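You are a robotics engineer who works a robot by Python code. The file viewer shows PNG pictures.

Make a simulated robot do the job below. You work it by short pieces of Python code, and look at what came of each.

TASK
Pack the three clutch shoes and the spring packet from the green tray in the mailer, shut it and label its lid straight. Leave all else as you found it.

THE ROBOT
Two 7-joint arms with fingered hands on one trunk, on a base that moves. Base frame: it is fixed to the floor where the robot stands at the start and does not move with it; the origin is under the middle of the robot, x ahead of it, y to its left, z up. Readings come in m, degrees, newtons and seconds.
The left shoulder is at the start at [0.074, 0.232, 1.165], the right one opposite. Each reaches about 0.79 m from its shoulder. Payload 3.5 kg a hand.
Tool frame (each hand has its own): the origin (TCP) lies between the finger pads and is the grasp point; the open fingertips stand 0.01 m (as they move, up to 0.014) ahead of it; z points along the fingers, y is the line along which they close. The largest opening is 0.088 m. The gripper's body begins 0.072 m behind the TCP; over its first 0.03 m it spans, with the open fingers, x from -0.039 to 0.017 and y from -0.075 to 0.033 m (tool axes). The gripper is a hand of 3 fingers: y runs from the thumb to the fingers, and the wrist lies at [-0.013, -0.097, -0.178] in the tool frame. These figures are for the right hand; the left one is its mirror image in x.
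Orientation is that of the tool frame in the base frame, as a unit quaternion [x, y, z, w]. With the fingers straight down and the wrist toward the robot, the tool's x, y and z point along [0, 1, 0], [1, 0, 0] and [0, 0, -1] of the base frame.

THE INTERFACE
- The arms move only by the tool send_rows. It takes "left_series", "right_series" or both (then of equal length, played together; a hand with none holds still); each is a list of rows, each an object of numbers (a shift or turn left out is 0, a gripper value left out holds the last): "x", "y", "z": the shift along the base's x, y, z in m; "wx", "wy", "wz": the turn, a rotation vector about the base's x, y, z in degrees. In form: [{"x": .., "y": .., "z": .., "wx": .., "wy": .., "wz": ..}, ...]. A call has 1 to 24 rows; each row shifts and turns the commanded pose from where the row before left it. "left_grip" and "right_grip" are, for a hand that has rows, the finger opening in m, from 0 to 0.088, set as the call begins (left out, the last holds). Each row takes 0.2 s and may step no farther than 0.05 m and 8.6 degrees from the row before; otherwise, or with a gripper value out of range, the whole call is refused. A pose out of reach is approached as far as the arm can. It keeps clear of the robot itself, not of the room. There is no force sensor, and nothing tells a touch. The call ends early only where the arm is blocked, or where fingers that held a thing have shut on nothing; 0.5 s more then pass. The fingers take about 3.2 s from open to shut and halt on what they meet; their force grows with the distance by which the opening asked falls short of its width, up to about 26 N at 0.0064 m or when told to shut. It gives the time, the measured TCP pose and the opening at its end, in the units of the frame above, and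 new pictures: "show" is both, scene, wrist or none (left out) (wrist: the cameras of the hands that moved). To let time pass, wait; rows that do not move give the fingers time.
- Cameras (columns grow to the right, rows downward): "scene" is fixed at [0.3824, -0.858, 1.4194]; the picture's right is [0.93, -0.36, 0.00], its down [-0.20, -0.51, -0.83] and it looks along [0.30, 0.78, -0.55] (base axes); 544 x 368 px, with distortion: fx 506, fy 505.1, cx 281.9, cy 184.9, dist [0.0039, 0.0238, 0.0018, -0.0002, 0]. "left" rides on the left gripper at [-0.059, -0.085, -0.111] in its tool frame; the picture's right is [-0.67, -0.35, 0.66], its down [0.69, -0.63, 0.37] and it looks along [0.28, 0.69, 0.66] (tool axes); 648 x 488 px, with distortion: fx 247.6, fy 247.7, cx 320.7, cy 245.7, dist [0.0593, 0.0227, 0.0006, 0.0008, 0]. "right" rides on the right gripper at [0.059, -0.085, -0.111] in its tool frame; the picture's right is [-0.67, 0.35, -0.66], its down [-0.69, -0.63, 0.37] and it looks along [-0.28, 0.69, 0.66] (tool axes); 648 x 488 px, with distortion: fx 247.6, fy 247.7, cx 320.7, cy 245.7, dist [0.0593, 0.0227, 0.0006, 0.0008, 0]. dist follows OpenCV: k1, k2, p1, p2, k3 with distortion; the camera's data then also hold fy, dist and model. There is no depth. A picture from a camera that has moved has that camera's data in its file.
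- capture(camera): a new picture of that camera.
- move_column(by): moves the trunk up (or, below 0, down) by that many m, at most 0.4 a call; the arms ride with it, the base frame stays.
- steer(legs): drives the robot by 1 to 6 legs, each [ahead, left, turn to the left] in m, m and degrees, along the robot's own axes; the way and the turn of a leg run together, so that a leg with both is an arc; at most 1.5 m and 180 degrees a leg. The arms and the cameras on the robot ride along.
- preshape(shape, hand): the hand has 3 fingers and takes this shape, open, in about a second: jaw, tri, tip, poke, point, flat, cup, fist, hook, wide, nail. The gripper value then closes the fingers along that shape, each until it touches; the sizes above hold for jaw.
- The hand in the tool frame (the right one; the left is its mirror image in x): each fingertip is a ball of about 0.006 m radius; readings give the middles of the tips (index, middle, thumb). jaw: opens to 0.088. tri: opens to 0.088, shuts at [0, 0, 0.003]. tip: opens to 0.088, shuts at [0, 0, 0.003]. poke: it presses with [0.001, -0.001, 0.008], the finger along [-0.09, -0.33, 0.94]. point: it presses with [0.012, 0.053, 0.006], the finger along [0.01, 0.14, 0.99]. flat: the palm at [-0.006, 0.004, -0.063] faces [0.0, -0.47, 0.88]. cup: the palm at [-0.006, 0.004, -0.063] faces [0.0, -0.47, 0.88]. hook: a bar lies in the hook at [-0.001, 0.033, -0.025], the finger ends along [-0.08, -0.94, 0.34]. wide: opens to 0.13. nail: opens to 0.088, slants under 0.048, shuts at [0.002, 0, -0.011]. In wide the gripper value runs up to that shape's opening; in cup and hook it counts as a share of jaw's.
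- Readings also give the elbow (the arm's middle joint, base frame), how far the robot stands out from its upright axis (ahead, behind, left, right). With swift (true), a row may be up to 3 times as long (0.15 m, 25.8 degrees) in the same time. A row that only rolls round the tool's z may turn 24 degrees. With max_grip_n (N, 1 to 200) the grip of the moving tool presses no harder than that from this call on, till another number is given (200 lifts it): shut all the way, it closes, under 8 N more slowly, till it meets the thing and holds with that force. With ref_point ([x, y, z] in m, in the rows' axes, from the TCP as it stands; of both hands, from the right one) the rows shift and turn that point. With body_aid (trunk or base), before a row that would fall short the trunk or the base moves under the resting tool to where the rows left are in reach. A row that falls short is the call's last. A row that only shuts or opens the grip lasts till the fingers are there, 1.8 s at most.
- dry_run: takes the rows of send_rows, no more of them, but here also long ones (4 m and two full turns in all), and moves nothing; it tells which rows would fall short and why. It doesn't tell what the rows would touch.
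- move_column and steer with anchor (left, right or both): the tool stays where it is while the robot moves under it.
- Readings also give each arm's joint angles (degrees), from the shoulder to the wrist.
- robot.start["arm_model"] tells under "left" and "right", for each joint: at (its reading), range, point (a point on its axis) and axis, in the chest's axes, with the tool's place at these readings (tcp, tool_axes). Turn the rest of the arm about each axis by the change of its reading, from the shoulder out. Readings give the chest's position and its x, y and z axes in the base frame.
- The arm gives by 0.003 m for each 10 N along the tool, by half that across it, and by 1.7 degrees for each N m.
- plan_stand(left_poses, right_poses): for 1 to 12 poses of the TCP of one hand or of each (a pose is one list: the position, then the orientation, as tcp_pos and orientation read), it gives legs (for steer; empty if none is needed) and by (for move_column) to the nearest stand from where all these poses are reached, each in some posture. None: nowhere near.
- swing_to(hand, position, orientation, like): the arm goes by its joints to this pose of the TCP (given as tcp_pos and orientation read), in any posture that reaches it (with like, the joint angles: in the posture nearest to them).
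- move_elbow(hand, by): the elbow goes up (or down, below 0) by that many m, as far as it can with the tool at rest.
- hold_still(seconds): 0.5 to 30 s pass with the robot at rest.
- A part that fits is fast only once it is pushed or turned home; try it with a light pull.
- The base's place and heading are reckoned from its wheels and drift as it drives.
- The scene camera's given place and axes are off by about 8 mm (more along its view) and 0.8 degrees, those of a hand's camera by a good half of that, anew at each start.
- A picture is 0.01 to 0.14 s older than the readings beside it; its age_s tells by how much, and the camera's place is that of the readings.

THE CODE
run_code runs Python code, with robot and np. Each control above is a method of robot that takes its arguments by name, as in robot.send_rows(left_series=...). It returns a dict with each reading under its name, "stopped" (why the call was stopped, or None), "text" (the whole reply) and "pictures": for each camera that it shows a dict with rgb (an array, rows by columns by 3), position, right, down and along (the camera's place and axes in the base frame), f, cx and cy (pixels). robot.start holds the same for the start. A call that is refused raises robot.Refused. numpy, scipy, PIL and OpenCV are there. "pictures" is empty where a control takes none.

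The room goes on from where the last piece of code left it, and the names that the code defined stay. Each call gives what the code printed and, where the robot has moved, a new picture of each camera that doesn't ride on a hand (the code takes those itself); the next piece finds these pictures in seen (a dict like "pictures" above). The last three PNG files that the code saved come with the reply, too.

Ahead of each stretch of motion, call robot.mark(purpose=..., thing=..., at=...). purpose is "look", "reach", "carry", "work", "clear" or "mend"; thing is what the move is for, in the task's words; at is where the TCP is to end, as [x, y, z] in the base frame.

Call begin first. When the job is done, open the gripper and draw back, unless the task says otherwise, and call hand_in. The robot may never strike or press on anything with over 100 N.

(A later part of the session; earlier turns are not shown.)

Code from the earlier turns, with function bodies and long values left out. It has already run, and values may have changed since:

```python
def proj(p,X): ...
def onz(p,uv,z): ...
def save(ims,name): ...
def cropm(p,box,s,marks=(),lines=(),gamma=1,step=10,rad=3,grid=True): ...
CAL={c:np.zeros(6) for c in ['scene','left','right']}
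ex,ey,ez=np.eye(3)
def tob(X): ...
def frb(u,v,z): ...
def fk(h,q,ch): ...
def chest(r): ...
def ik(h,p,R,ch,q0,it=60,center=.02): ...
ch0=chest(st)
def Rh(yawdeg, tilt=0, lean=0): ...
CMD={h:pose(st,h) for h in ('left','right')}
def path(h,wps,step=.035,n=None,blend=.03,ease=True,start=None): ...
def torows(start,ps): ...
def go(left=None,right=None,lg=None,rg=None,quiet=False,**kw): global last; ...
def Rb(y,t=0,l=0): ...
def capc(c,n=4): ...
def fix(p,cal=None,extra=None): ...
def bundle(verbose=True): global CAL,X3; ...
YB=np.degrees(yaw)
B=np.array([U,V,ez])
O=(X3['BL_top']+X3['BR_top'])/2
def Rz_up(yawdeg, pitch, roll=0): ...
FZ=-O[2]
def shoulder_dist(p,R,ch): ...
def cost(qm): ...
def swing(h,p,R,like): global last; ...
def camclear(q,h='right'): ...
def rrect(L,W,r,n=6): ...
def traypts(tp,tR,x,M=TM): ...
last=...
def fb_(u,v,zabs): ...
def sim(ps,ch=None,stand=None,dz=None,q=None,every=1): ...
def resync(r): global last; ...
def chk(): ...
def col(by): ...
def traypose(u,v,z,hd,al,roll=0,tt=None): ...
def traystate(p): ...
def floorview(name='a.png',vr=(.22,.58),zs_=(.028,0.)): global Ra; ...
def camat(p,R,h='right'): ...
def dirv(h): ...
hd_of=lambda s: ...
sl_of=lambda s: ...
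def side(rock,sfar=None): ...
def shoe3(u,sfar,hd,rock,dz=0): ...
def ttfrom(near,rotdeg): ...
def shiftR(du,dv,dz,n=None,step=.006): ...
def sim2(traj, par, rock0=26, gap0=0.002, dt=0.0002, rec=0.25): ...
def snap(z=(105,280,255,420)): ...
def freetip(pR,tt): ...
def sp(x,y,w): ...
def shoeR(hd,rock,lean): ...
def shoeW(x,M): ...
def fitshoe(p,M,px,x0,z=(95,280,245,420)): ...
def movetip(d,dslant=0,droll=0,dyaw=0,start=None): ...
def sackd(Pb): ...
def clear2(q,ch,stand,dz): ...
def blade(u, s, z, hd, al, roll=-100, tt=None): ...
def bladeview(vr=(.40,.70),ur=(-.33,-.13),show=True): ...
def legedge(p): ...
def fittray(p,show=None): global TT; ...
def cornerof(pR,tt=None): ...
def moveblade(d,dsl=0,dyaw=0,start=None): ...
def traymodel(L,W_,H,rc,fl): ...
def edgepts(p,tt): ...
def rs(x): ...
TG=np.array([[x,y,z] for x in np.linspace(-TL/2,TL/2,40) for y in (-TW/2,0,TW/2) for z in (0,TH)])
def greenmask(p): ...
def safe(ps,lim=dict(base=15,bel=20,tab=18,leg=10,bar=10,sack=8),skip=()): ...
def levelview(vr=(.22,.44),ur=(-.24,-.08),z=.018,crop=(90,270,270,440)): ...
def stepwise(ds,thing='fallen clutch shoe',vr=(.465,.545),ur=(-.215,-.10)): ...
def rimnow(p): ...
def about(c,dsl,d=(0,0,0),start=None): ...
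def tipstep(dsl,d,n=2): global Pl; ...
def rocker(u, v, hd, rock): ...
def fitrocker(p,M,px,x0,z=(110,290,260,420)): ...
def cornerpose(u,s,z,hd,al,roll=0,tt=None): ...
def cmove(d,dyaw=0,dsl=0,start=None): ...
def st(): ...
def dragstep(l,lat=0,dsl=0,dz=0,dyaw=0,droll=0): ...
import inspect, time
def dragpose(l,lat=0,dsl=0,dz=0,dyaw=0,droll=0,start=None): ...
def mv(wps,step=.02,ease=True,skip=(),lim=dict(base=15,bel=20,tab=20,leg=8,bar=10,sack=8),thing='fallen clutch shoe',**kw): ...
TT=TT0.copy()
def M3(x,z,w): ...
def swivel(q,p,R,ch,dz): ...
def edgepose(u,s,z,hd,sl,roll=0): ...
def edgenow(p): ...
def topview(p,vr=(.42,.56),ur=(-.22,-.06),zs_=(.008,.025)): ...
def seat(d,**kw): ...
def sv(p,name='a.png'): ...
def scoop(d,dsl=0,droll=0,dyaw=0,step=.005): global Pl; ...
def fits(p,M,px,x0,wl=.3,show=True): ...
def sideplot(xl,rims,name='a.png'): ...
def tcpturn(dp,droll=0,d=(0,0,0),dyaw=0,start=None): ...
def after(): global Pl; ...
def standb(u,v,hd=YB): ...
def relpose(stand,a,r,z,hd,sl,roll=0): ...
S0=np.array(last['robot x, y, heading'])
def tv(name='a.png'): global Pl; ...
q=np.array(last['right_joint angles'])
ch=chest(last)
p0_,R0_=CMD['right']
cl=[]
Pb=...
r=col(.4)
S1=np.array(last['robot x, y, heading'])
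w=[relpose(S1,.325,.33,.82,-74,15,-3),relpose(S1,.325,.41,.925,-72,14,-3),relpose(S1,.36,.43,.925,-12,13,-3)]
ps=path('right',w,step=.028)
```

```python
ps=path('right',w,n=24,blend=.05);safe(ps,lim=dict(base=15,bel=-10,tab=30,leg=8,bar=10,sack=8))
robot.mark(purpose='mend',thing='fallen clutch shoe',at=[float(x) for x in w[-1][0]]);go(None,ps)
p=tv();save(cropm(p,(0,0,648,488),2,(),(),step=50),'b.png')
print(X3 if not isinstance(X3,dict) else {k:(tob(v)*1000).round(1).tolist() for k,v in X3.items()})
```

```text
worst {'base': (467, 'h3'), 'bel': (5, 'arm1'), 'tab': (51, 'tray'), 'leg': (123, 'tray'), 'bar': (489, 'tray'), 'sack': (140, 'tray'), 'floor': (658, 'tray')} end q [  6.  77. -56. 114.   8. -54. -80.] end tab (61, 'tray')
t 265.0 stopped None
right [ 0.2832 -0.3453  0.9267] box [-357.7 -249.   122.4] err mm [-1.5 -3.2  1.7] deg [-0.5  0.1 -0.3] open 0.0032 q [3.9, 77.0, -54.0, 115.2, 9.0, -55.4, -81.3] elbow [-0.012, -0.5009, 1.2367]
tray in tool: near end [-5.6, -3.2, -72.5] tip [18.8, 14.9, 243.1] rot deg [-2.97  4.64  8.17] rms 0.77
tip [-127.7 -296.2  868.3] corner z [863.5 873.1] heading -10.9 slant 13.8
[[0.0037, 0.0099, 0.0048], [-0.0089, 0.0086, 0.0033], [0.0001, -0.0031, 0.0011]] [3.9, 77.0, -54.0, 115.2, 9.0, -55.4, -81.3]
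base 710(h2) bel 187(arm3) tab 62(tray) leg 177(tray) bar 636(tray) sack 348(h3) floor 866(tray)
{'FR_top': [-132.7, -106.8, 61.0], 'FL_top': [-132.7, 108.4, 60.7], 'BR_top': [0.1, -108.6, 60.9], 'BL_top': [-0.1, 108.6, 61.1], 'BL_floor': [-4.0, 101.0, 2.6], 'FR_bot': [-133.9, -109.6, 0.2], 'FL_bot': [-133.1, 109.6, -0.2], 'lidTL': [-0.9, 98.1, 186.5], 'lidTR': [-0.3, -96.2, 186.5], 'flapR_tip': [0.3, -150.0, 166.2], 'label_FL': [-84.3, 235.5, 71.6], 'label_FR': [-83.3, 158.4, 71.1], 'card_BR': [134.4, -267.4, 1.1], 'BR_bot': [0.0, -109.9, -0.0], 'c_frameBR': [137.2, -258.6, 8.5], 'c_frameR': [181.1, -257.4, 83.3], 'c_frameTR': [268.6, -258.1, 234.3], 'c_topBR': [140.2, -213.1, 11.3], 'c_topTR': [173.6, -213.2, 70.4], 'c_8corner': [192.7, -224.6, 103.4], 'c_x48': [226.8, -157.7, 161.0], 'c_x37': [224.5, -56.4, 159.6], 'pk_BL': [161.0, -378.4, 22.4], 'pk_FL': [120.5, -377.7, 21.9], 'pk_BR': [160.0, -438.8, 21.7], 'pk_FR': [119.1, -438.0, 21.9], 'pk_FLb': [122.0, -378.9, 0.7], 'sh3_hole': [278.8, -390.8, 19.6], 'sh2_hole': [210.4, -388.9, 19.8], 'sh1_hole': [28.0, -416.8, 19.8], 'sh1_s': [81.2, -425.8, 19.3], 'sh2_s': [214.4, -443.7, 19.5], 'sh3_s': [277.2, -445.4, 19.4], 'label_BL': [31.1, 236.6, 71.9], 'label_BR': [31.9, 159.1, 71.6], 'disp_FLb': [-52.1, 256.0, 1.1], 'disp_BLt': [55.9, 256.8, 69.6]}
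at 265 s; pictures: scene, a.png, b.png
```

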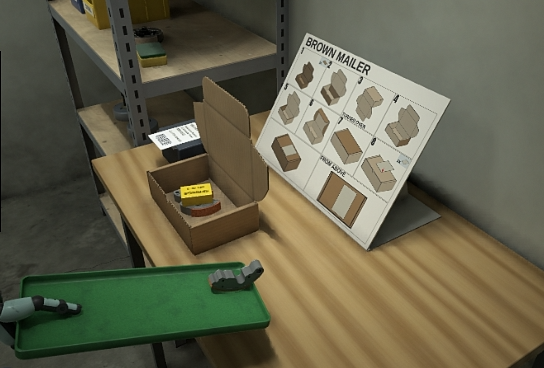

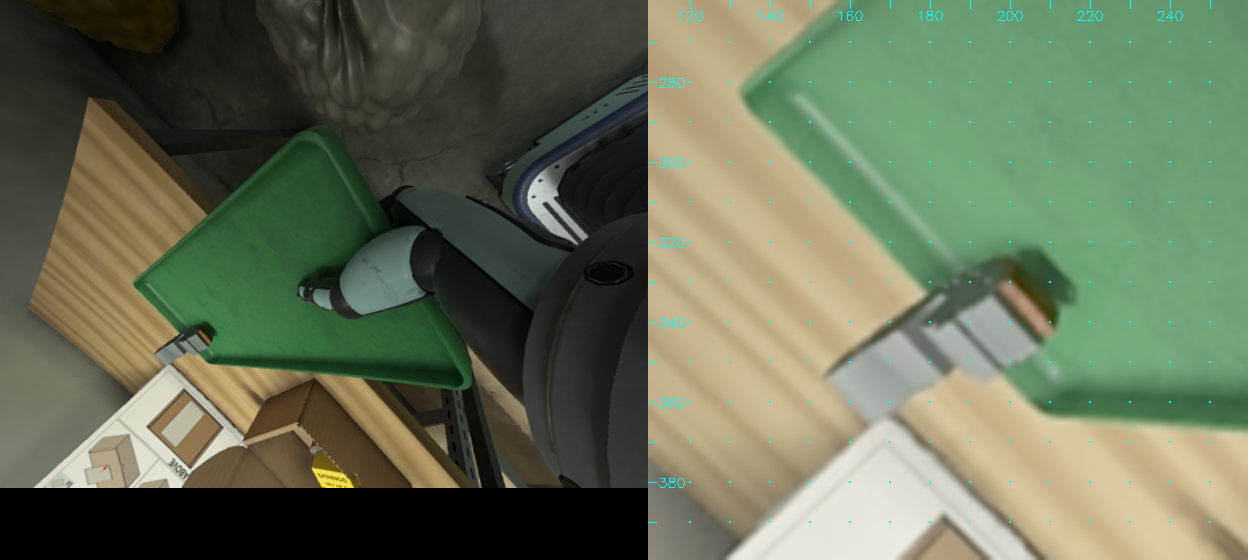

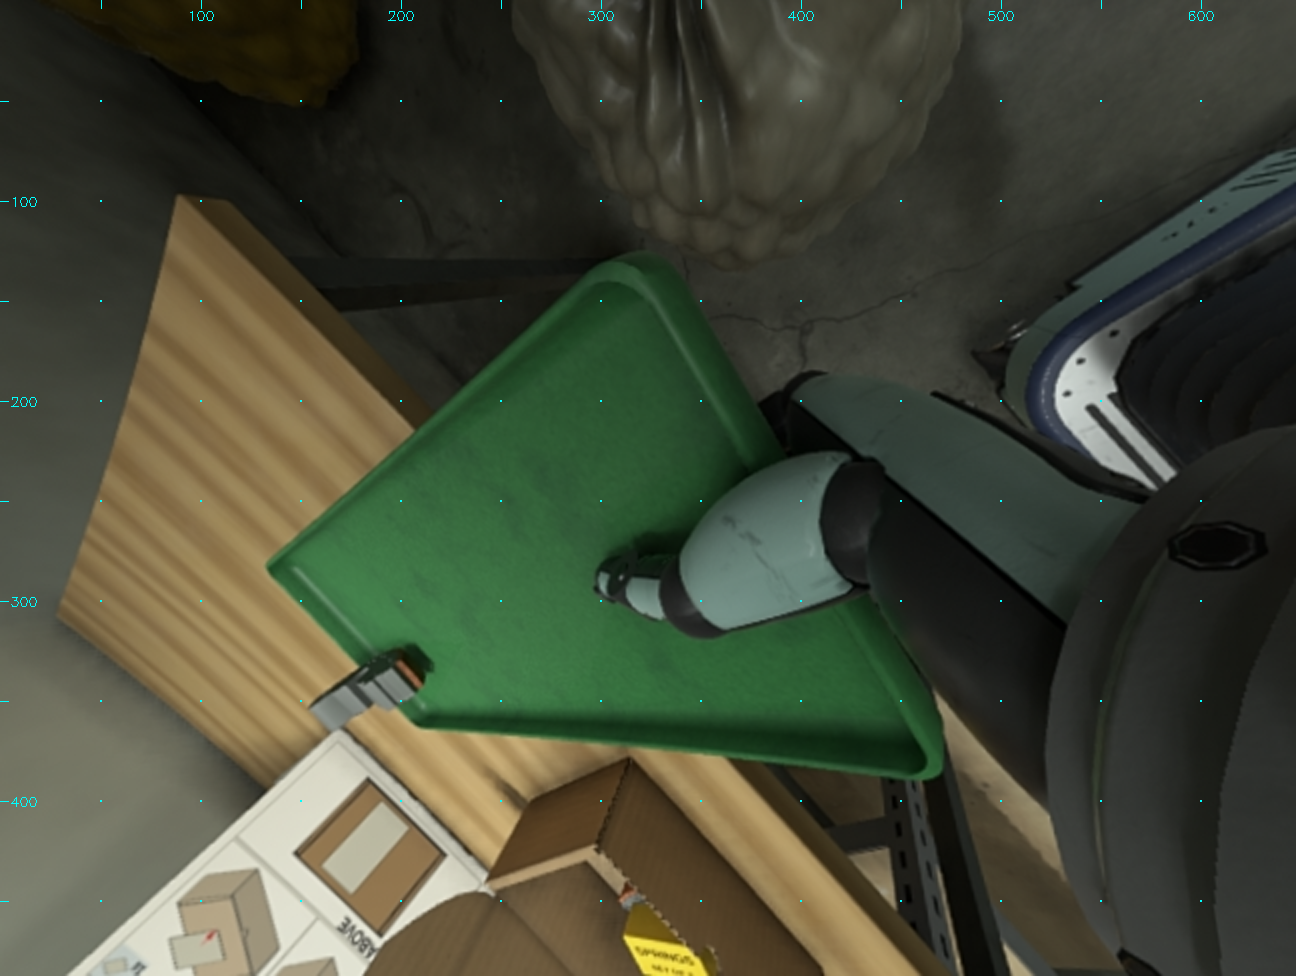

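```python
S2=standb(-.59,0,YB)
robot.mark(purpose='mend',thing='green tray with the clutch shoe',at=[float(x) for x in CMD['right'][0]+np.r_[(S2-S1)[:2],0]])
r=robot.steer(legs=[[.125,-.181,0]]);resync(r);print(r['stopped'],r['robot x, y, heading'],tob(np.r_[r['robot x, y, heading'][:2],0]))
p=tv()
TE=np.array([frb(-.207,.318,0),frb(-.207,-.555,0),frb(.357,-.555,0),frb(.357,.318,0)])
def seg(a,b,n=20): return np.linspace(a,b,n)
def overlay(p,name,box=(0,0,648,488),s=2,keys=None,lines=(),gamma=.8):
    f=fix(p);ks=keys or [k for k in X3 if not k.startswith(('pk','sh'))]
    save(cropm(p,box,s,proj(f,np.array([X3[k] for k in ks])),[proj(f,l) for l in lines],step=50 if s<3 else 10,gamma=gamma),name)
overlay(p,'b.png',lines=[seg(frb(-.207,-.2,0),TE[1]),seg(TE[1],TE[2])])
l=capc('left',6);overlay(l,'c.png')
```

```text
None [0.0066, -0.1454, 11.6] [-0.58902756  0.00191951 -0.80427821]
tray in tool: near end [-5.9, -2.1, -71.8] tip [21.5, 15.7, 243.6] rot deg [-2.85  5.19  8.22] rms 0.75
tip [   1.2 -483.2  864.7] corner z [860.6 868.7] heading -11.5 slant 13.6
[[0.0037, 0.0099, 0.0048], [-0.0089, 0.0086, 0.0033], [0.0001, -0.0031, 0.0011]] [3.8, 77.0, -53.9, 115.0, 8.6, -54.7, -81.0]
base 709(h2) bel 191(arm3) tab 62(tray) leg 101(tray) bar 611(tray) sack 317(h2) floor 866(tray)
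at 267 s; pictures: scene, a.png, b.png, c.png
```

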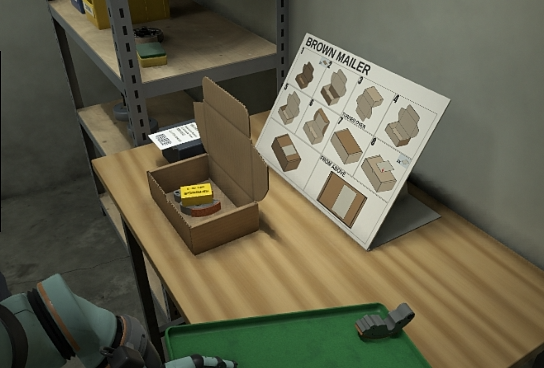

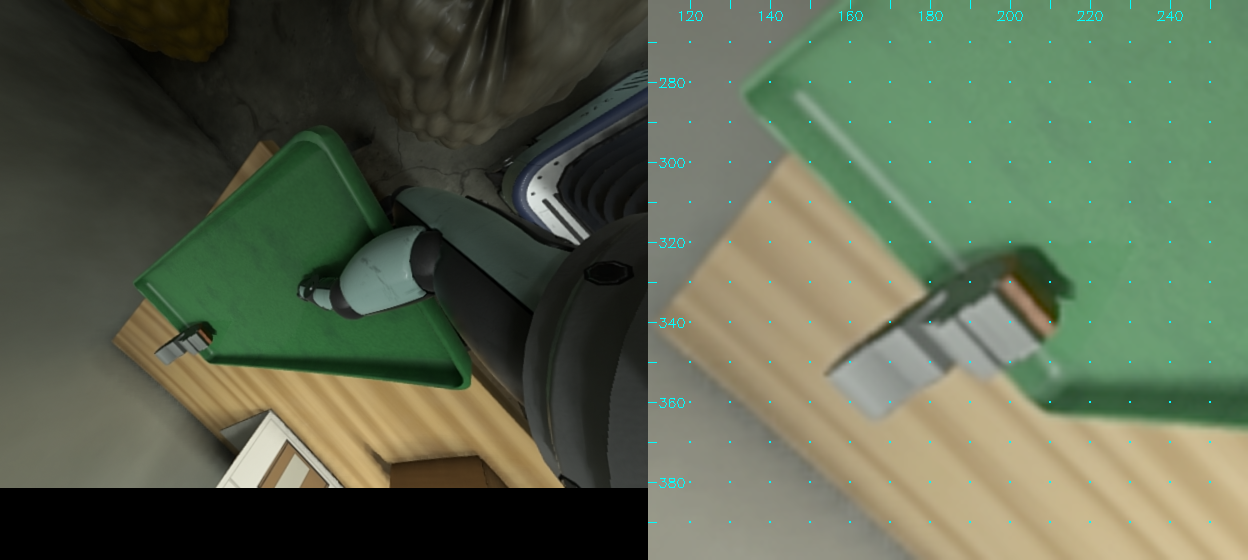

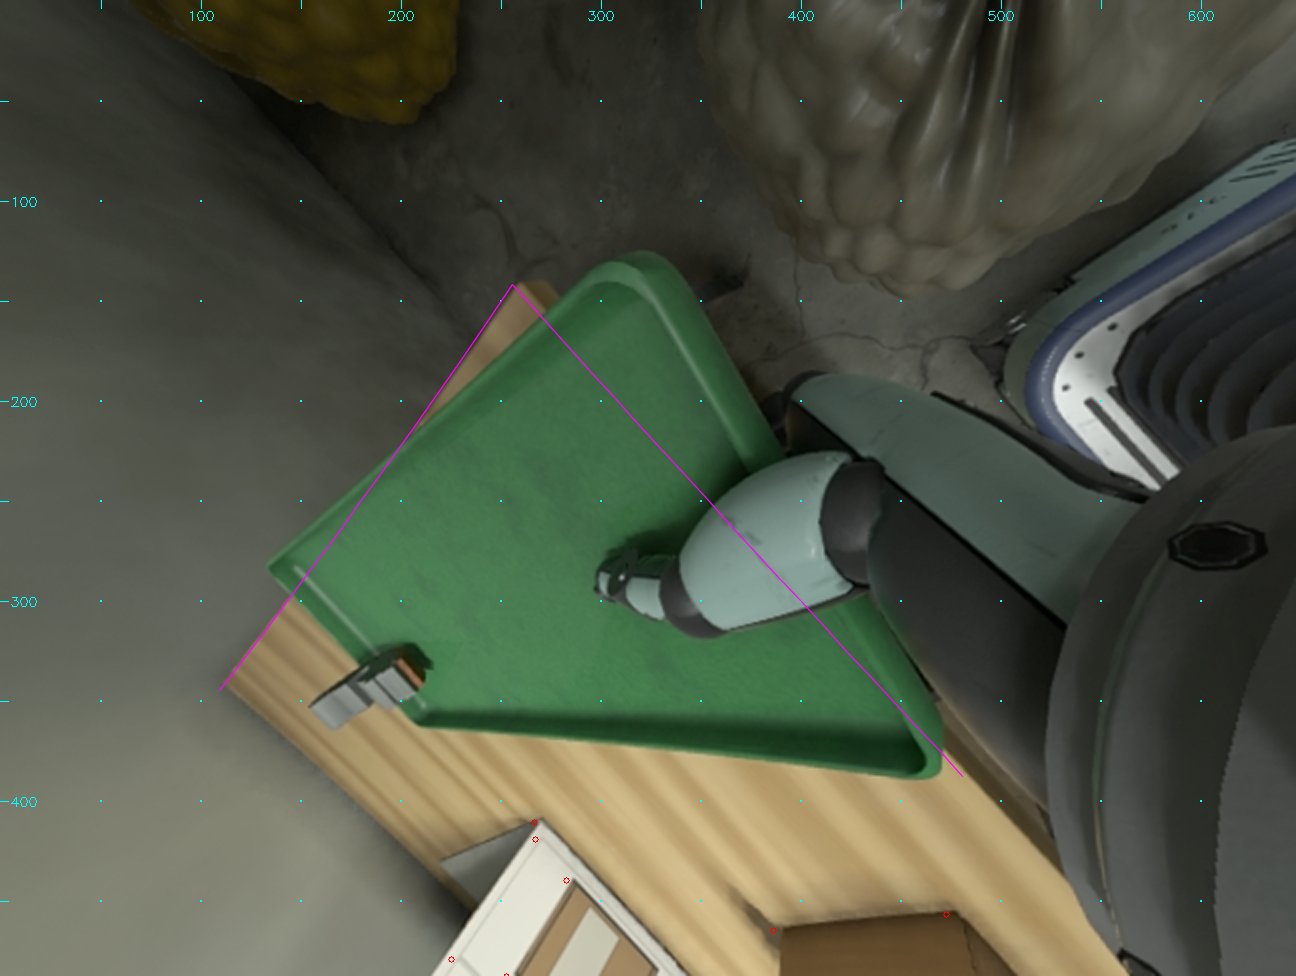

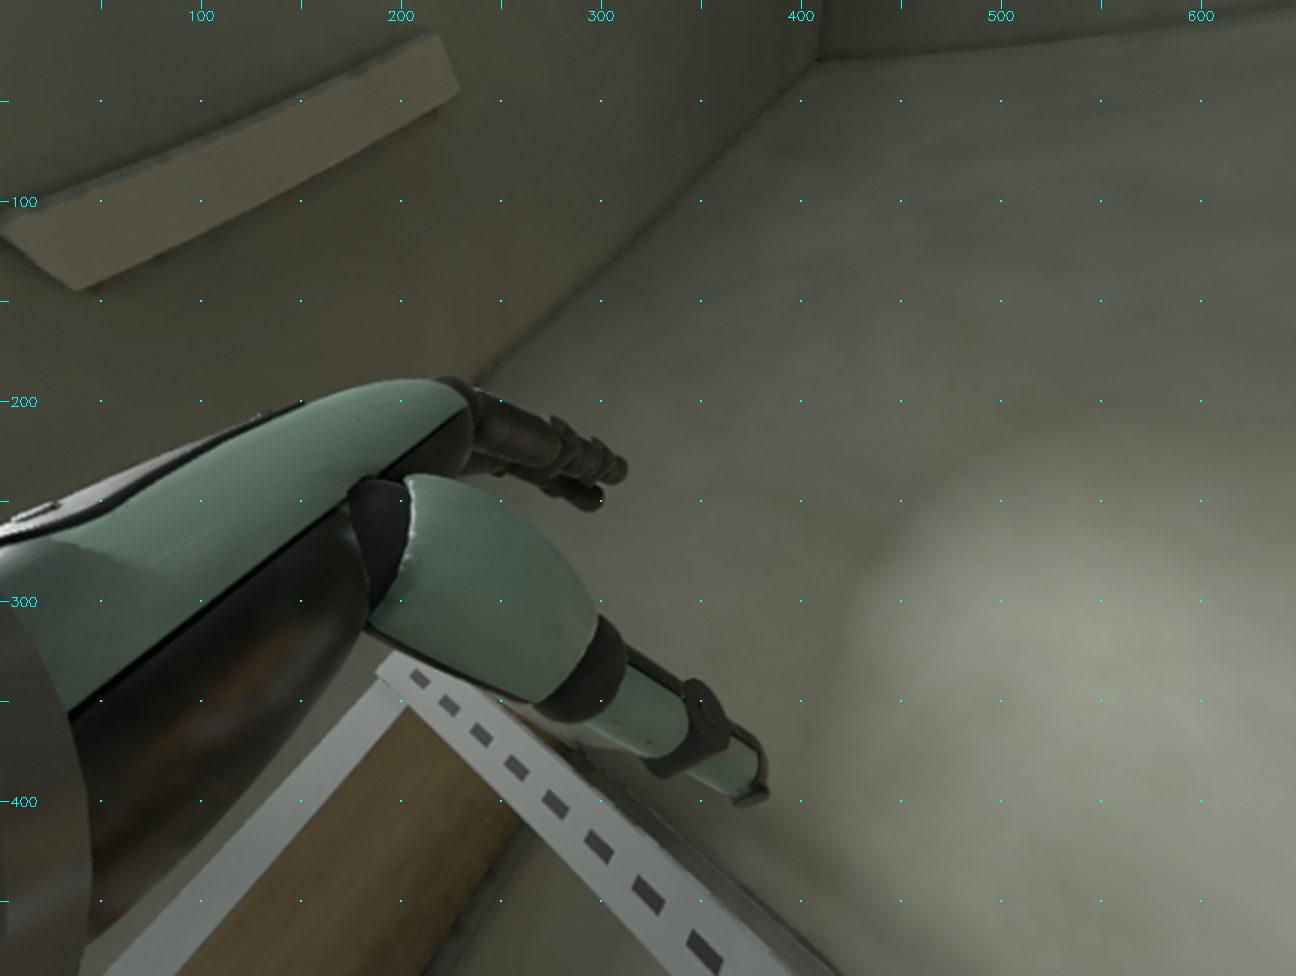

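```python
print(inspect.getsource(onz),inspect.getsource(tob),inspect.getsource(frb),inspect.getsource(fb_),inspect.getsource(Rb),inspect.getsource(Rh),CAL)
save([cropm(p,b,12,(),(),step=5,gamma=.8) for b in ((245,130,275,160),(255,395,285,425),(375,448,405,478),(463,440,493,470))],'a.png')
f=fix(p)
for X,px in ((TE[1],(259.5,141)),(X3['card_BR'],(270.3,408.7)),(X3['BR_bot'],(390.5,463)),(X3['FR_bot'],(478.3,454.8))):
    print((tob(X)*1000).round(1),((onz(f,px,X[2])-X)@B.T*1000).round(1))
```

```text
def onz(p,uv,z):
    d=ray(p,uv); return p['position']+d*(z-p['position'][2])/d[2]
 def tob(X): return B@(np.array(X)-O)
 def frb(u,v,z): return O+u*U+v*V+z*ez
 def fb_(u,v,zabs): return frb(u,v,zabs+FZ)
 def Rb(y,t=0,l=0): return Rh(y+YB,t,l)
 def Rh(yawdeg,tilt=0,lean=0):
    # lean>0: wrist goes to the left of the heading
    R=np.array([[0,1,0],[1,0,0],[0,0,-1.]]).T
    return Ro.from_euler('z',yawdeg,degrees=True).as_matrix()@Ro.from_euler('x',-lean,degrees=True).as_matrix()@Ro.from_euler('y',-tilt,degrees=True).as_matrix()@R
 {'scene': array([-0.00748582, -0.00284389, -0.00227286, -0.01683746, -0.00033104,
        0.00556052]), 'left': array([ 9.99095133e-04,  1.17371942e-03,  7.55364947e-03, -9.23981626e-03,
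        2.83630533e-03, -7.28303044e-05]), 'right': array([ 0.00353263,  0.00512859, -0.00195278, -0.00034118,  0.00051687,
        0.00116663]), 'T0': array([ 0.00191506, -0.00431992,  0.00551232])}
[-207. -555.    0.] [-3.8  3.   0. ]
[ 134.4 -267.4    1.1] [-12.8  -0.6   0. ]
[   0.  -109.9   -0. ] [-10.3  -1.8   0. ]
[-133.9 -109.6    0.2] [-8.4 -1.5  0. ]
at 267 s; pictures: a.png
```

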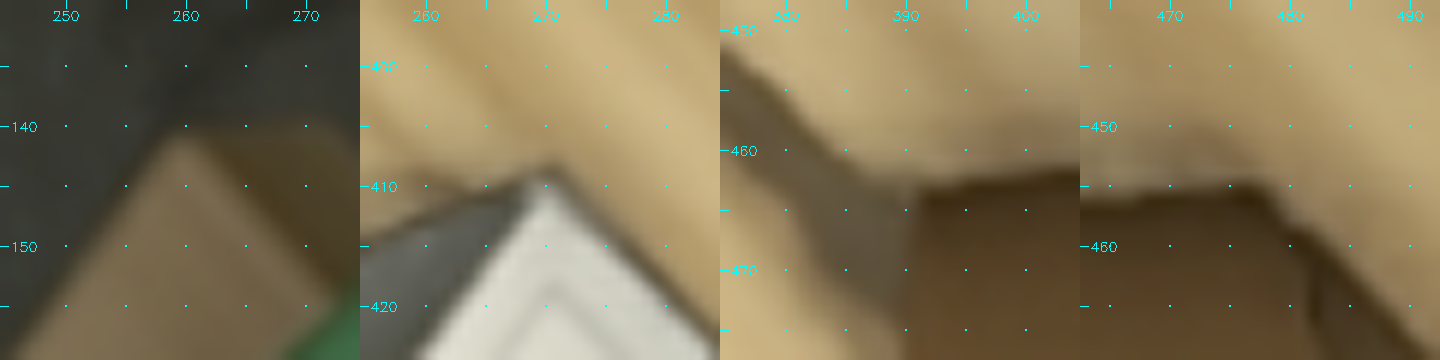

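```python
def tpose(u,v,z,hd,sl,roll=0,tt=None): return fb_(u,v,z),traypose(0,0,0,hd,sl,roll,tt)[1]
ttE=ttfrom([-.0059,-.001,-.072],[-.5,5,2])
w=[tpose(-.233,-.425,.865,-1,8,-2),tpose(-.234,-.424,.822,0,2.7,0),tpose(-.234,-.424,.8065,0,0.2,0,ttE)]
ps=path('right',w[:2],step=.022,blend=.02);ps+=path('right',w[2:],start=w[1],n=3);print(len(ps));sim(ps,every=3)
safe(ps,skip=[('tab','tray'),('leg','tray')]);robot.mark(purpose='mend',thing='green tray with the clutch shoe',at=[float(x) for x in w[-1][0]]);go(None,ps)
p=tv();overlay(p,'b.png',lines=[seg(frb(-.207,-.3,0),TE[1]),seg(TE[1],TE[2])])
```

```text
9
0 [-0.23 -0.43  0.91] [  3.  75. -55. 111.   3. -50. -81.] 0.0 base 694(h2) bel 195(arm3) tab 49(tray) leg 89(tray) bar 599(tray) sack 302(h2) floor 853(tray)
3 [-0.23 -0.42  0.85] [ -3.  64. -51.  94. -31. -32. -73.] 0.0 base 633(h2) bel 213(arm3) tab 17(tray) leg 50(tray) bar 565(tray) sack 239(h2) floor 818(h3)
6 [-0.23 -0.42  0.82] [ -7.  53. -43.  82. -59. -22. -58.] 0.0 base 597(h2) bel 217(arm3) tab -2(tray) leg 32(tray) bar 543(h3) sack 204(h2) floor 780(h2)
8 [-0.23 -0.42  0.81] [ -8.  51. -40.  78. -74. -16. -46.] 0.0 base 587(h2) bel 224(arm3) tab -13(tray) leg 30(tray) bar 526(tray) sack 194(h2) floor 768(h2)
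worst {'base': (587, 'h2'), 'bel': (195, 'arm3'), 'tab': (-13, 'tray'), 'leg': (30, 'tray'), 'bar': (526, 'tray'), 'sack': (194, 'h2'), 'floor': (768, 'h2')} end q [ -8.  51. -40.  78. -74. -16. -46.] end tab (-13, 'tray')
t 270.3 stopped None
right [ 0.4375 -0.4921  0.8085] box [-235.7 -423.6    4.2] err mm [-1.8  0.1  2. ] deg [ 0.1 -0.1  0. ] open 0.0031 q [-8.6, 50.8, -38.9, 79.3, -74.2, -15.6, -46.0] elbow [0.086, -0.6016, 1.1205]
tray in tool: near end [-4.1, -1.5, -72.4] tip [14.5, 7.7, 243.9] rot deg [-1.62  3.39  0.96] rms 0.99
tip [   6.9 -416.2  803.7] corner z [802.7 804.7] heading 1.5 slant 1.2
[[0.0045, 0.0081, 0.0029], [-0.0101, 0.0091, 0.003], [0.0001, -0.0027, 0.0017]] [-8.6, 50.8, -38.9, 79.3, -74.2, -15.6, -46.0]
base 591(h2) bel 224(arm3) tab 1(tray) leg 34(tray) bar 537(h3) sack 197(h2) floor 773(h2)
at 270 s; pictures: scene, a.png, b.png
```

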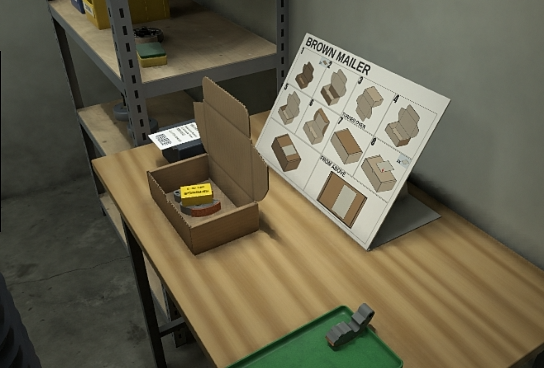

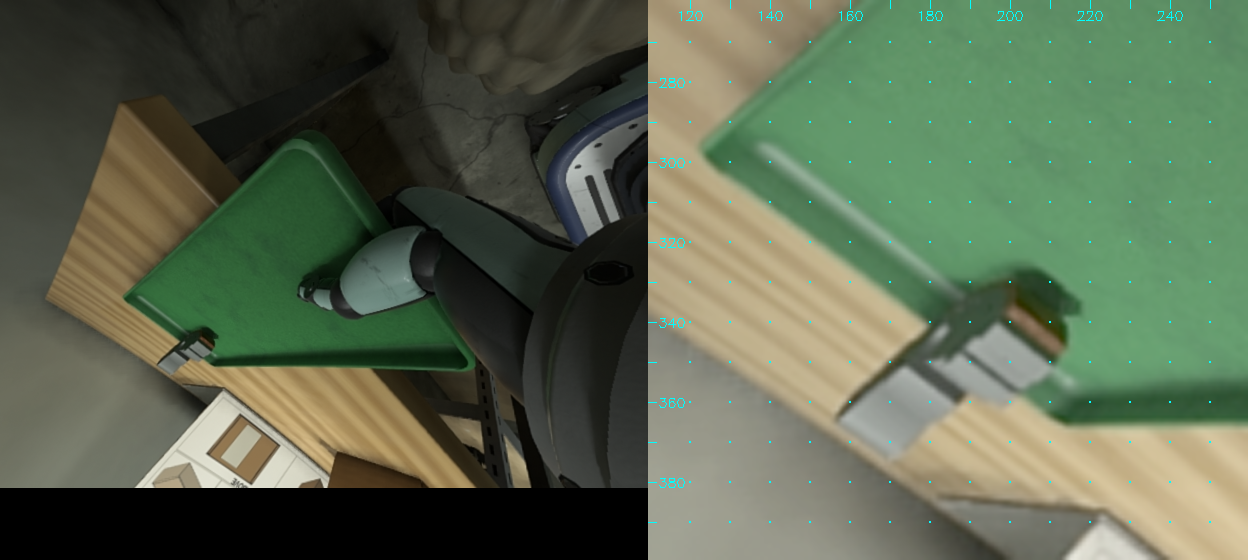

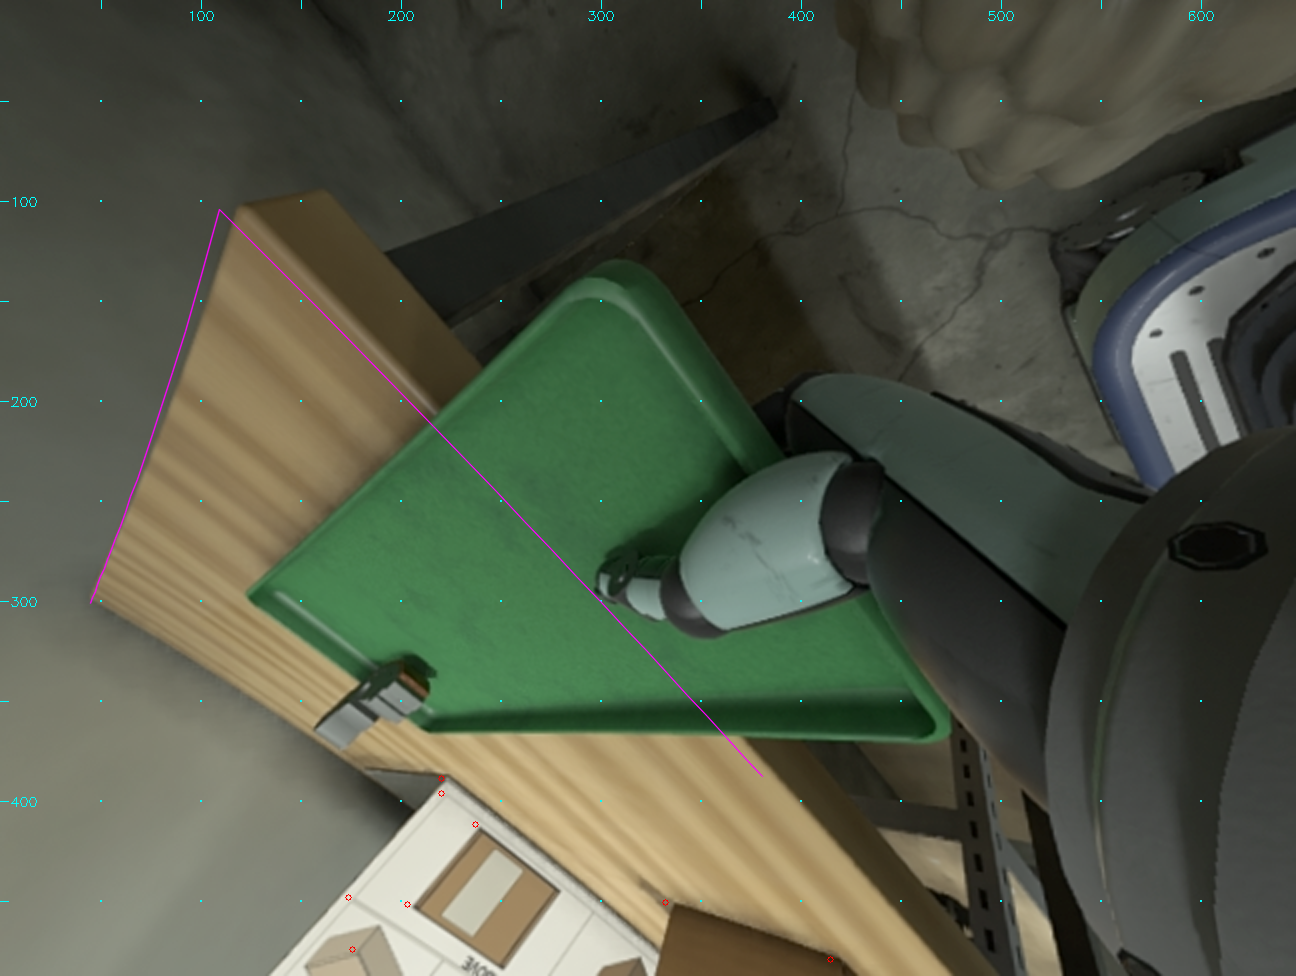

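```python
def simq(h,ps,ch=None,q=None,every=1,pr=True):
    ch=ch or chest(last);q=np.array(last[h+'_joint angles'] if q is None else q,float);out=[]
    for i,(p_,R_) in enumerate(ps):
        q,e=ik(h,p_,R_,ch,q);Ps=fk(h,q,ch)[2];out.append(q)
        if pr and (i%every==0 or i==len(ps)-1 or e>.002): print(i,(tob(p_)*1000).round(),q.round(),round(e,3),'elbow',(tob(Ps[3])*1000).round(),'wrist',(tob(Ps[5])*1000).round())
    return q
p0_,R0_=CMD['right']
w=[(frb(-.337,-.430,.002),R0_),(frb(-.335,-.43,.075),Rz_up(0,8,0)),(frb(-.17,-.42,.19),traypose(0,0,0,-40,45,0,np.zeros(6))[1]),(frb(-.035,-.392,.25),Rb(91,3,24))]
ps=path('right',w,step=.04,blend=.02);print(len(ps));simq('right',ps,every=2);print(robot.dry_run(right_series=torows(CMD['right'],ps[:24]))['text'])
s=capc('scene',8);save(cropm(s,(310,290,400,360),12,(),(),step=10,gamma=.8),'a.png')
```

```text
21
0 [-257. -425.    2.] [-11.  51. -39.  80. -79. -17. -41.] 0.0 elbow [-615. -461.  320.] wrist [-436. -425.   98.]
2 [-330. -430.    6.] [-21.  55. -40.  86. -88. -25. -29.] 0.0 elbow [-657. -472.  344.] wrist [-509. -429.  101.]
4 [-332. -430.   72.] [-24.  71. -39. 109. -33. -30. -66.] 0.0 elbow [-649. -514.  415.] wrist [-494. -417.  193.]
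6 [-289. -427.  107.] [ -6.  81. -49. 119.  11. -45. -74.] 0.0 elbow [-582. -533.  452.] wrist [-424. -395.  255.]
8 [-242. -424.  140.] [ 13.  83. -53. 119.  49. -59. -79.] 0.0 elbow [-528. -532.  468.] wrist [-341. -380.  311.]
10 [-195. -422.  173.] [ 29.  79. -54. 111.  80. -76. -80.] 0.0 elbow [-475. -520.  470.] wrist [-254. -373.  361.]
12 [-155. -417.  197.] [ 39.  74. -53.  98. 100. -84. -80.] 0.0 elbow [-440. -505.  470.] wrist [-188. -388.  395.]
14 [-123. -410.  211.] [ 41.  71. -49.  87. 113. -82. -84.] 0.0 elbow [-426. -497.  465.] wrist [-154. -421.  411.]
16 [ -91. -404.  225.] [ 43.  67. -44.  75. 124. -83. -86.] 0.0 elbow [-410. -486.  456.] wrist [-127. -453.  419.]
18 [ -58. -397.  240.] [ 45.  62. -40.  61. 133. -85. -87.] 0.0 elbow [-390. -469.  445.] wrist [-105. -482.  418.]
20 [ -35. -392.  250.] [ 47.  57. -35.  51. 138. -87. -86.] 0.0 elbow [-374. -452.  437.] wrist [ -92. -499.  413.]
every row is in reach
right fingertips at the last pose, as now bent (base frame): [[0.621, -0.413, 1.052], [0.634, -0.41, 1.058], [0.628, -0.424, 1.055]]
at 270 s; pictures: scene, a.png
```

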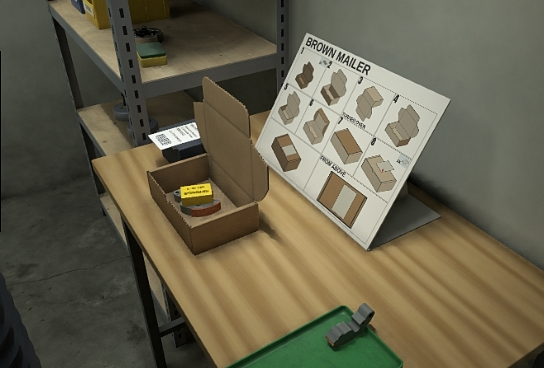

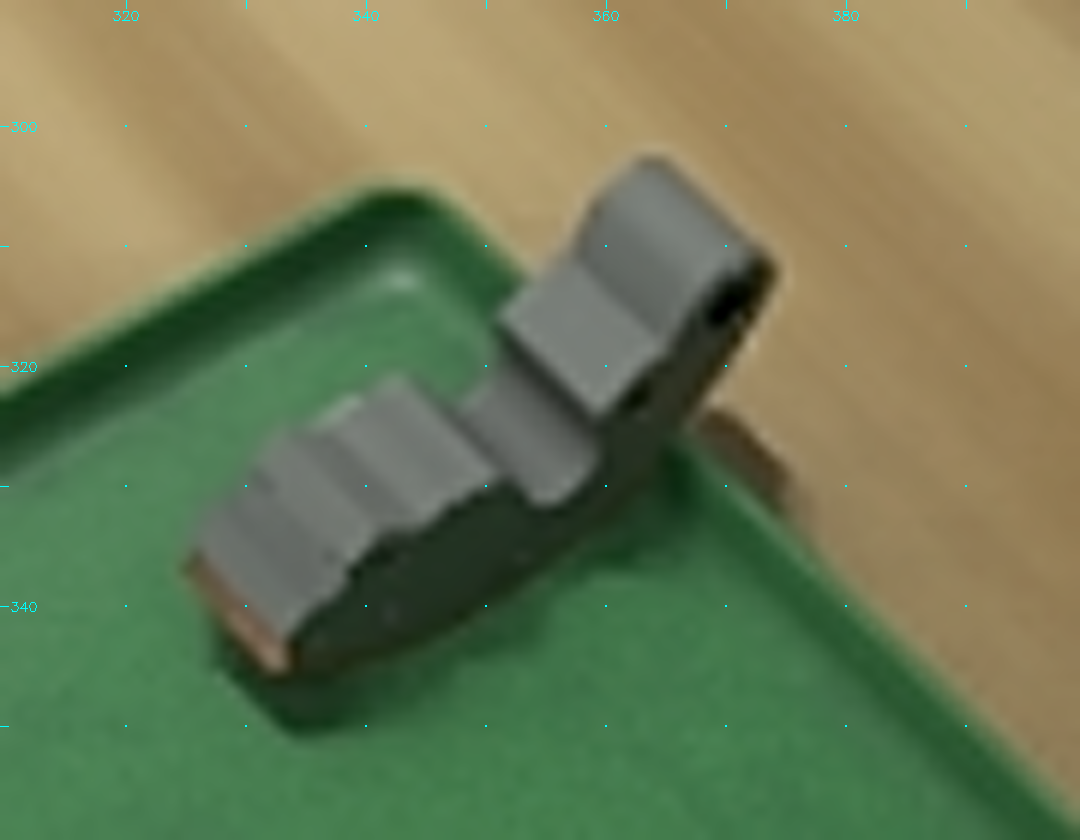

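```python
robot.mark(purpose='clear',thing='green tray',at=[float(x) for x in w[0][0]])
rel=[(frb(u_,v_,z_),R0_) for u_,v_,z_ in ((-.234,-.424,.001),(-.234,-.424,.0005),(-.235,-.424,.0005),(-.240,-.4245,.001),(-.252,-.425,.002),(-.268,-.426,.003),(-.29,-.428,.004),(-.318,-.429,.005),(-.337,-.43,.01))]
go(None,rel,rg=.042)
p=capc('right',6);save(cropm(p,(0,0,648,488),2,(),(),step=50),'a.png');print(last['right_fingertips'])
```

```text
t 273.1 stopped None
right [ 0.3378 -0.5184  0.8169] box [-338.7 -429.5   12.6] err mm [-1.7  0.1  2.6] deg [ 0.2 -0.2  0. ] open 0.042 q [-23.3, 55.7, -38.2, 88.1, -87.8, -24.9, -29.8] elbow [0.0281, -0.6271, 1.1544]
[[0.0044, 0.027, 0.0025], [-0.0086, 0.0275, 0.0027], [0.0013, -0.0282, 0.0025]]
at 273 s; pictures: scene, a.png
```

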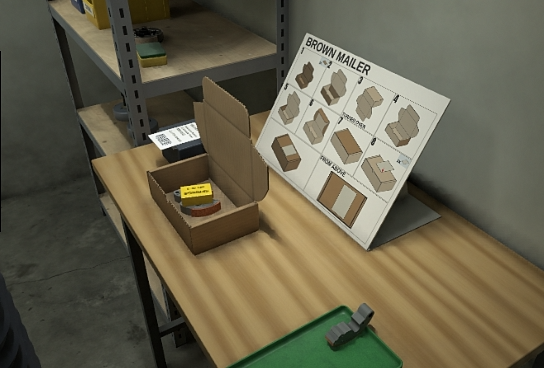

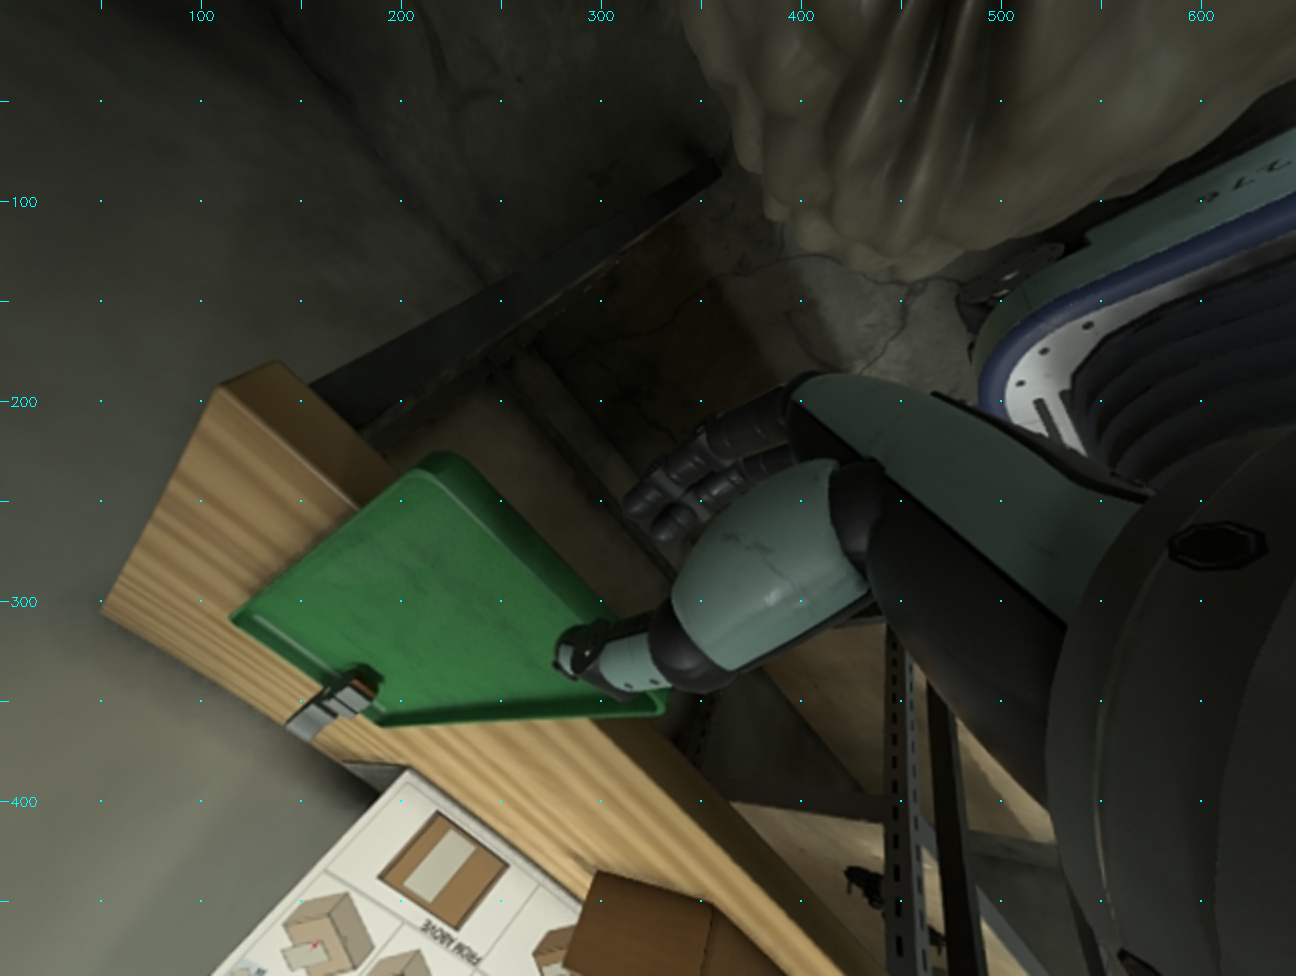

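```python
DZ=chest(last)[0][2]-ch0[0][2];print(DZ,last['trunk travel left (down, up)'])
wr=[(frb(-.335,-.43,.075),Rz_up(0,8,0)),(frb(-.17,-.42,.19),traypose(0,0,0,-40,45,0,np.zeros(6))[1]),(frb(-.045,-.388,.075+DZ),Rb(91,3,24))]
wl=[(frb(-.20,.19,.29+DZ),Rb(-55,25))]
psr=path('right',wr,step=.04,blend=.03);n=len(psr);psl=path('left',wl,n=n);print(n)
ql=simq('left',psl,every=2);qr=simq('right',psr,every=20)
print(robot.dry_run(right_series=torows(CMD['right'],psr),left_series=torows(CMD['left'],psl))['text'])
c_=chest(last);chL=(c_[0]-ez*DZ,c_[1])
g=(wr[-1][0]-ez*DZ,wr[-1][1])
ps=path('right',[(frb(-.02,-.388,.018),Rb(91,3,24)),(frb(-.03,-.37,.06),Rb(91,3,24)),(frb(-.075,-.18,.10),Rb(91,3,20)),(frb(-.075,-.055,.10),Rb(91,3,16)),(frb(-.075,-.055,.018),Rb(91,3,16))],start=g)
simq('right',ps,ch=chL,q=qr,every=3)
```

```text
0.17939999999999978 [-0.399, 0.055]
18
0 [-330.  291.  724.] [  8.  73.  64. 134. 124. -61.  11.] 0.0 elbow [-545.  537.  460.] wrist [-485.  422.  717.]
2 [-314.  279.  693.] [  7.  72.  59. 136. 124. -61.  11.] 0.0 elbow [-547.  537.  457.] wrist [-466.  413.  703.]
4 [-298.  267.  662.] [  6.  73.  54. 137. 123. -61.  11.] 0.0 elbow [-548.  537.  457.] wrist [-445.  404.  690.]
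6 [-283.  255.  631.] [  5.  74.  47. 138. 122. -59.  11.] 0.0 elbow [-547.  538.  461.] wrist [-424.  394.  676.]
8 [-267.  242.  600.] [  6.  76.  40. 137. 120. -57.  10.] 0.0 elbow [-544.  539.  469.] wrist [-400.  383.  662.]
10 [-251.  230.  569.] [  8.  79.  30. 136. 118. -55.  10.] 0.0 elbow [-537.  540.  480.] wrist [-374.  371.  646.]
12 [-235.  217.  538.] [ 12.  82.  18. 135. 116. -52.   9.] 0.0 elbow [-526.  540.  495.] wrist [-347.  359.  630.]
14 [-219.  205.  507.] [ 20.  83.   4. 132. 115. -51.   9.] 0.0 elbow [-506.  537.  505.] wrist [-319.  347.  613.]
16 [-204.  193.  477.] [ 30.  81.  -9. 129. 114. -53.  10.] 0.0 elbow [-479.  529.  500.] wrist [-290.  334.  594.]
17 [-200.  190.  469.] [ 31.  79. -12. 128. 114. -54.  11.] 0.0 elbow [-472.  527.  497.] wrist [-283.  331.  590.]
0 [-336. -430.   33.] [-27.  58. -33.  96. -67. -20. -52.] 0.0 elbow [-677. -479.  365.] wrist [-510. -425.  138.]
17 [ -45. -388.  254.] [ 45.  59. -35.  56. 138. -85. -85.] 0.0 elbow [-386. -461.  439.] wrist [-102. -495.  417.]
every row is in reach
left fingertips at the last pose, as now bent (base frame): [[0.377, 0.083, 1.293], [0.387, 0.092, 1.292], [0.315, 0.148, 1.251]]
right fingertips at the last pose, as now bent (base frame): [[0.606, -0.394, 1.057], [0.619, -0.391, 1.063], [0.623, -0.446, 1.057]]
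0 [ -37. -388.   56.] [ 46.  55. -35.  50. 137. -86. -88.] 0.0 elbow [-375. -447.  251.] wrist [ -93. -495.  219.]
3 [ -33. -356.   61.] [ 45.  54. -32.  57. 132. -84. -82.] 0.0 elbow [-375. -444.  243.] wrist [ -89. -463.  224.]
6 [ -56. -258.   83.] [ 43.  55. -36.  79. 122. -75. -63.] 0.0 elbow [-381. -448.  240.] wrist [-106. -365.  249.]
9 [ -75. -159.  100.] [ 48.  50. -42.  90. 111. -71. -45.] 0.0 elbow [-357. -424.  240.] wrist [-118. -266.  267.]
12 [-75. -64.  93.] [ 55.  39. -48.  86. 104. -70. -33.] 0.0 elbow [-318. -365.  235.] wrist [-109. -170.  263.]
15 [-75. -55.  18.] [ 49.  32. -49.  78.  98. -64. -42.] 0.0 elbow [-330. -344.  195.] wrist [-108. -162.  187.]
at 273 s; pictures: scene
```

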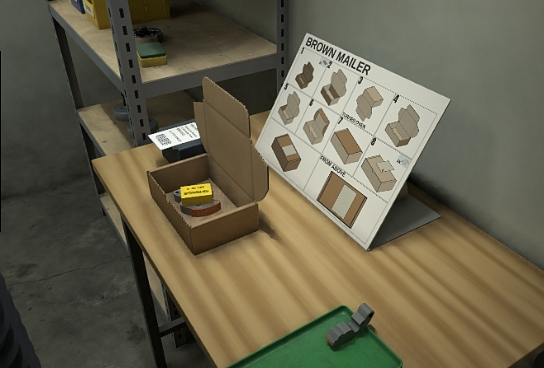

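```python
robot.mark(purpose='reach',thing='clutch shoe',at=[float(x) for x in frb(-.02,-.388,.018)])
go(psl,psr)
r=col(-float(round(DZ,3)))
Pr=capc('right',8);PL=capc('left',8);Ps_=capc('scene',8)
overlay(Pr,'a.png');overlay(PL,'b.png')
```

```text
t 277.8 stopped None
left [0.3477 0.1179 1.2736] box [-202.4  192.1  469.3] err mm [-2.7  1.6 -0.1] deg [-0.  -0.2  0. ] open 0.0878 q [28.4, 82.1, -9.5, 129.5, 115.0, -51.7, 8.6] elbow [0.0085, 0.3937, 1.3105]
right [ 0.6162 -0.419   1.0608] box [ -46.1 -387.5  256.5] err mm [-1.1  0.3  2.1] deg [-0.3  0.1 -0.1] open 0.0423 q [44.0, 61.4, -36.4, 60.5, 138.6, -83.0, -83.8] elbow [0.2964, -0.5704, 1.2461]
t 280.7 stopped None
left [0.3473 0.1175 1.0967] box [-202.8  191.8  292.4] err mm [-0.8 -0.   0.5] deg [0. 0. 0.] open 0.0878 q [16.0, 92.1, 10.3, 136.5, 118.8, -44.1, 7.8] elbow [0.0077, 0.4029, 1.1584]
right [ 0.6161 -0.4189  0.8821] box [ -46.1 -387.4   77.8] err mm [-0.8 -0.3 -0.9] deg [0. 0. 0.] open 0.0423 q [35.3, 61.3, -12.4, 74.9, 129.6, -90.8, -72.3] elbow [0.2985, -0.5815, 1.0235]
[0.0207, -0.1434, 1.1435] [-0.575  0.001  0.339] pitch 8.4 [-0.22, 0.234]
at 281 s; pictures: scene, a.png, b.png
```

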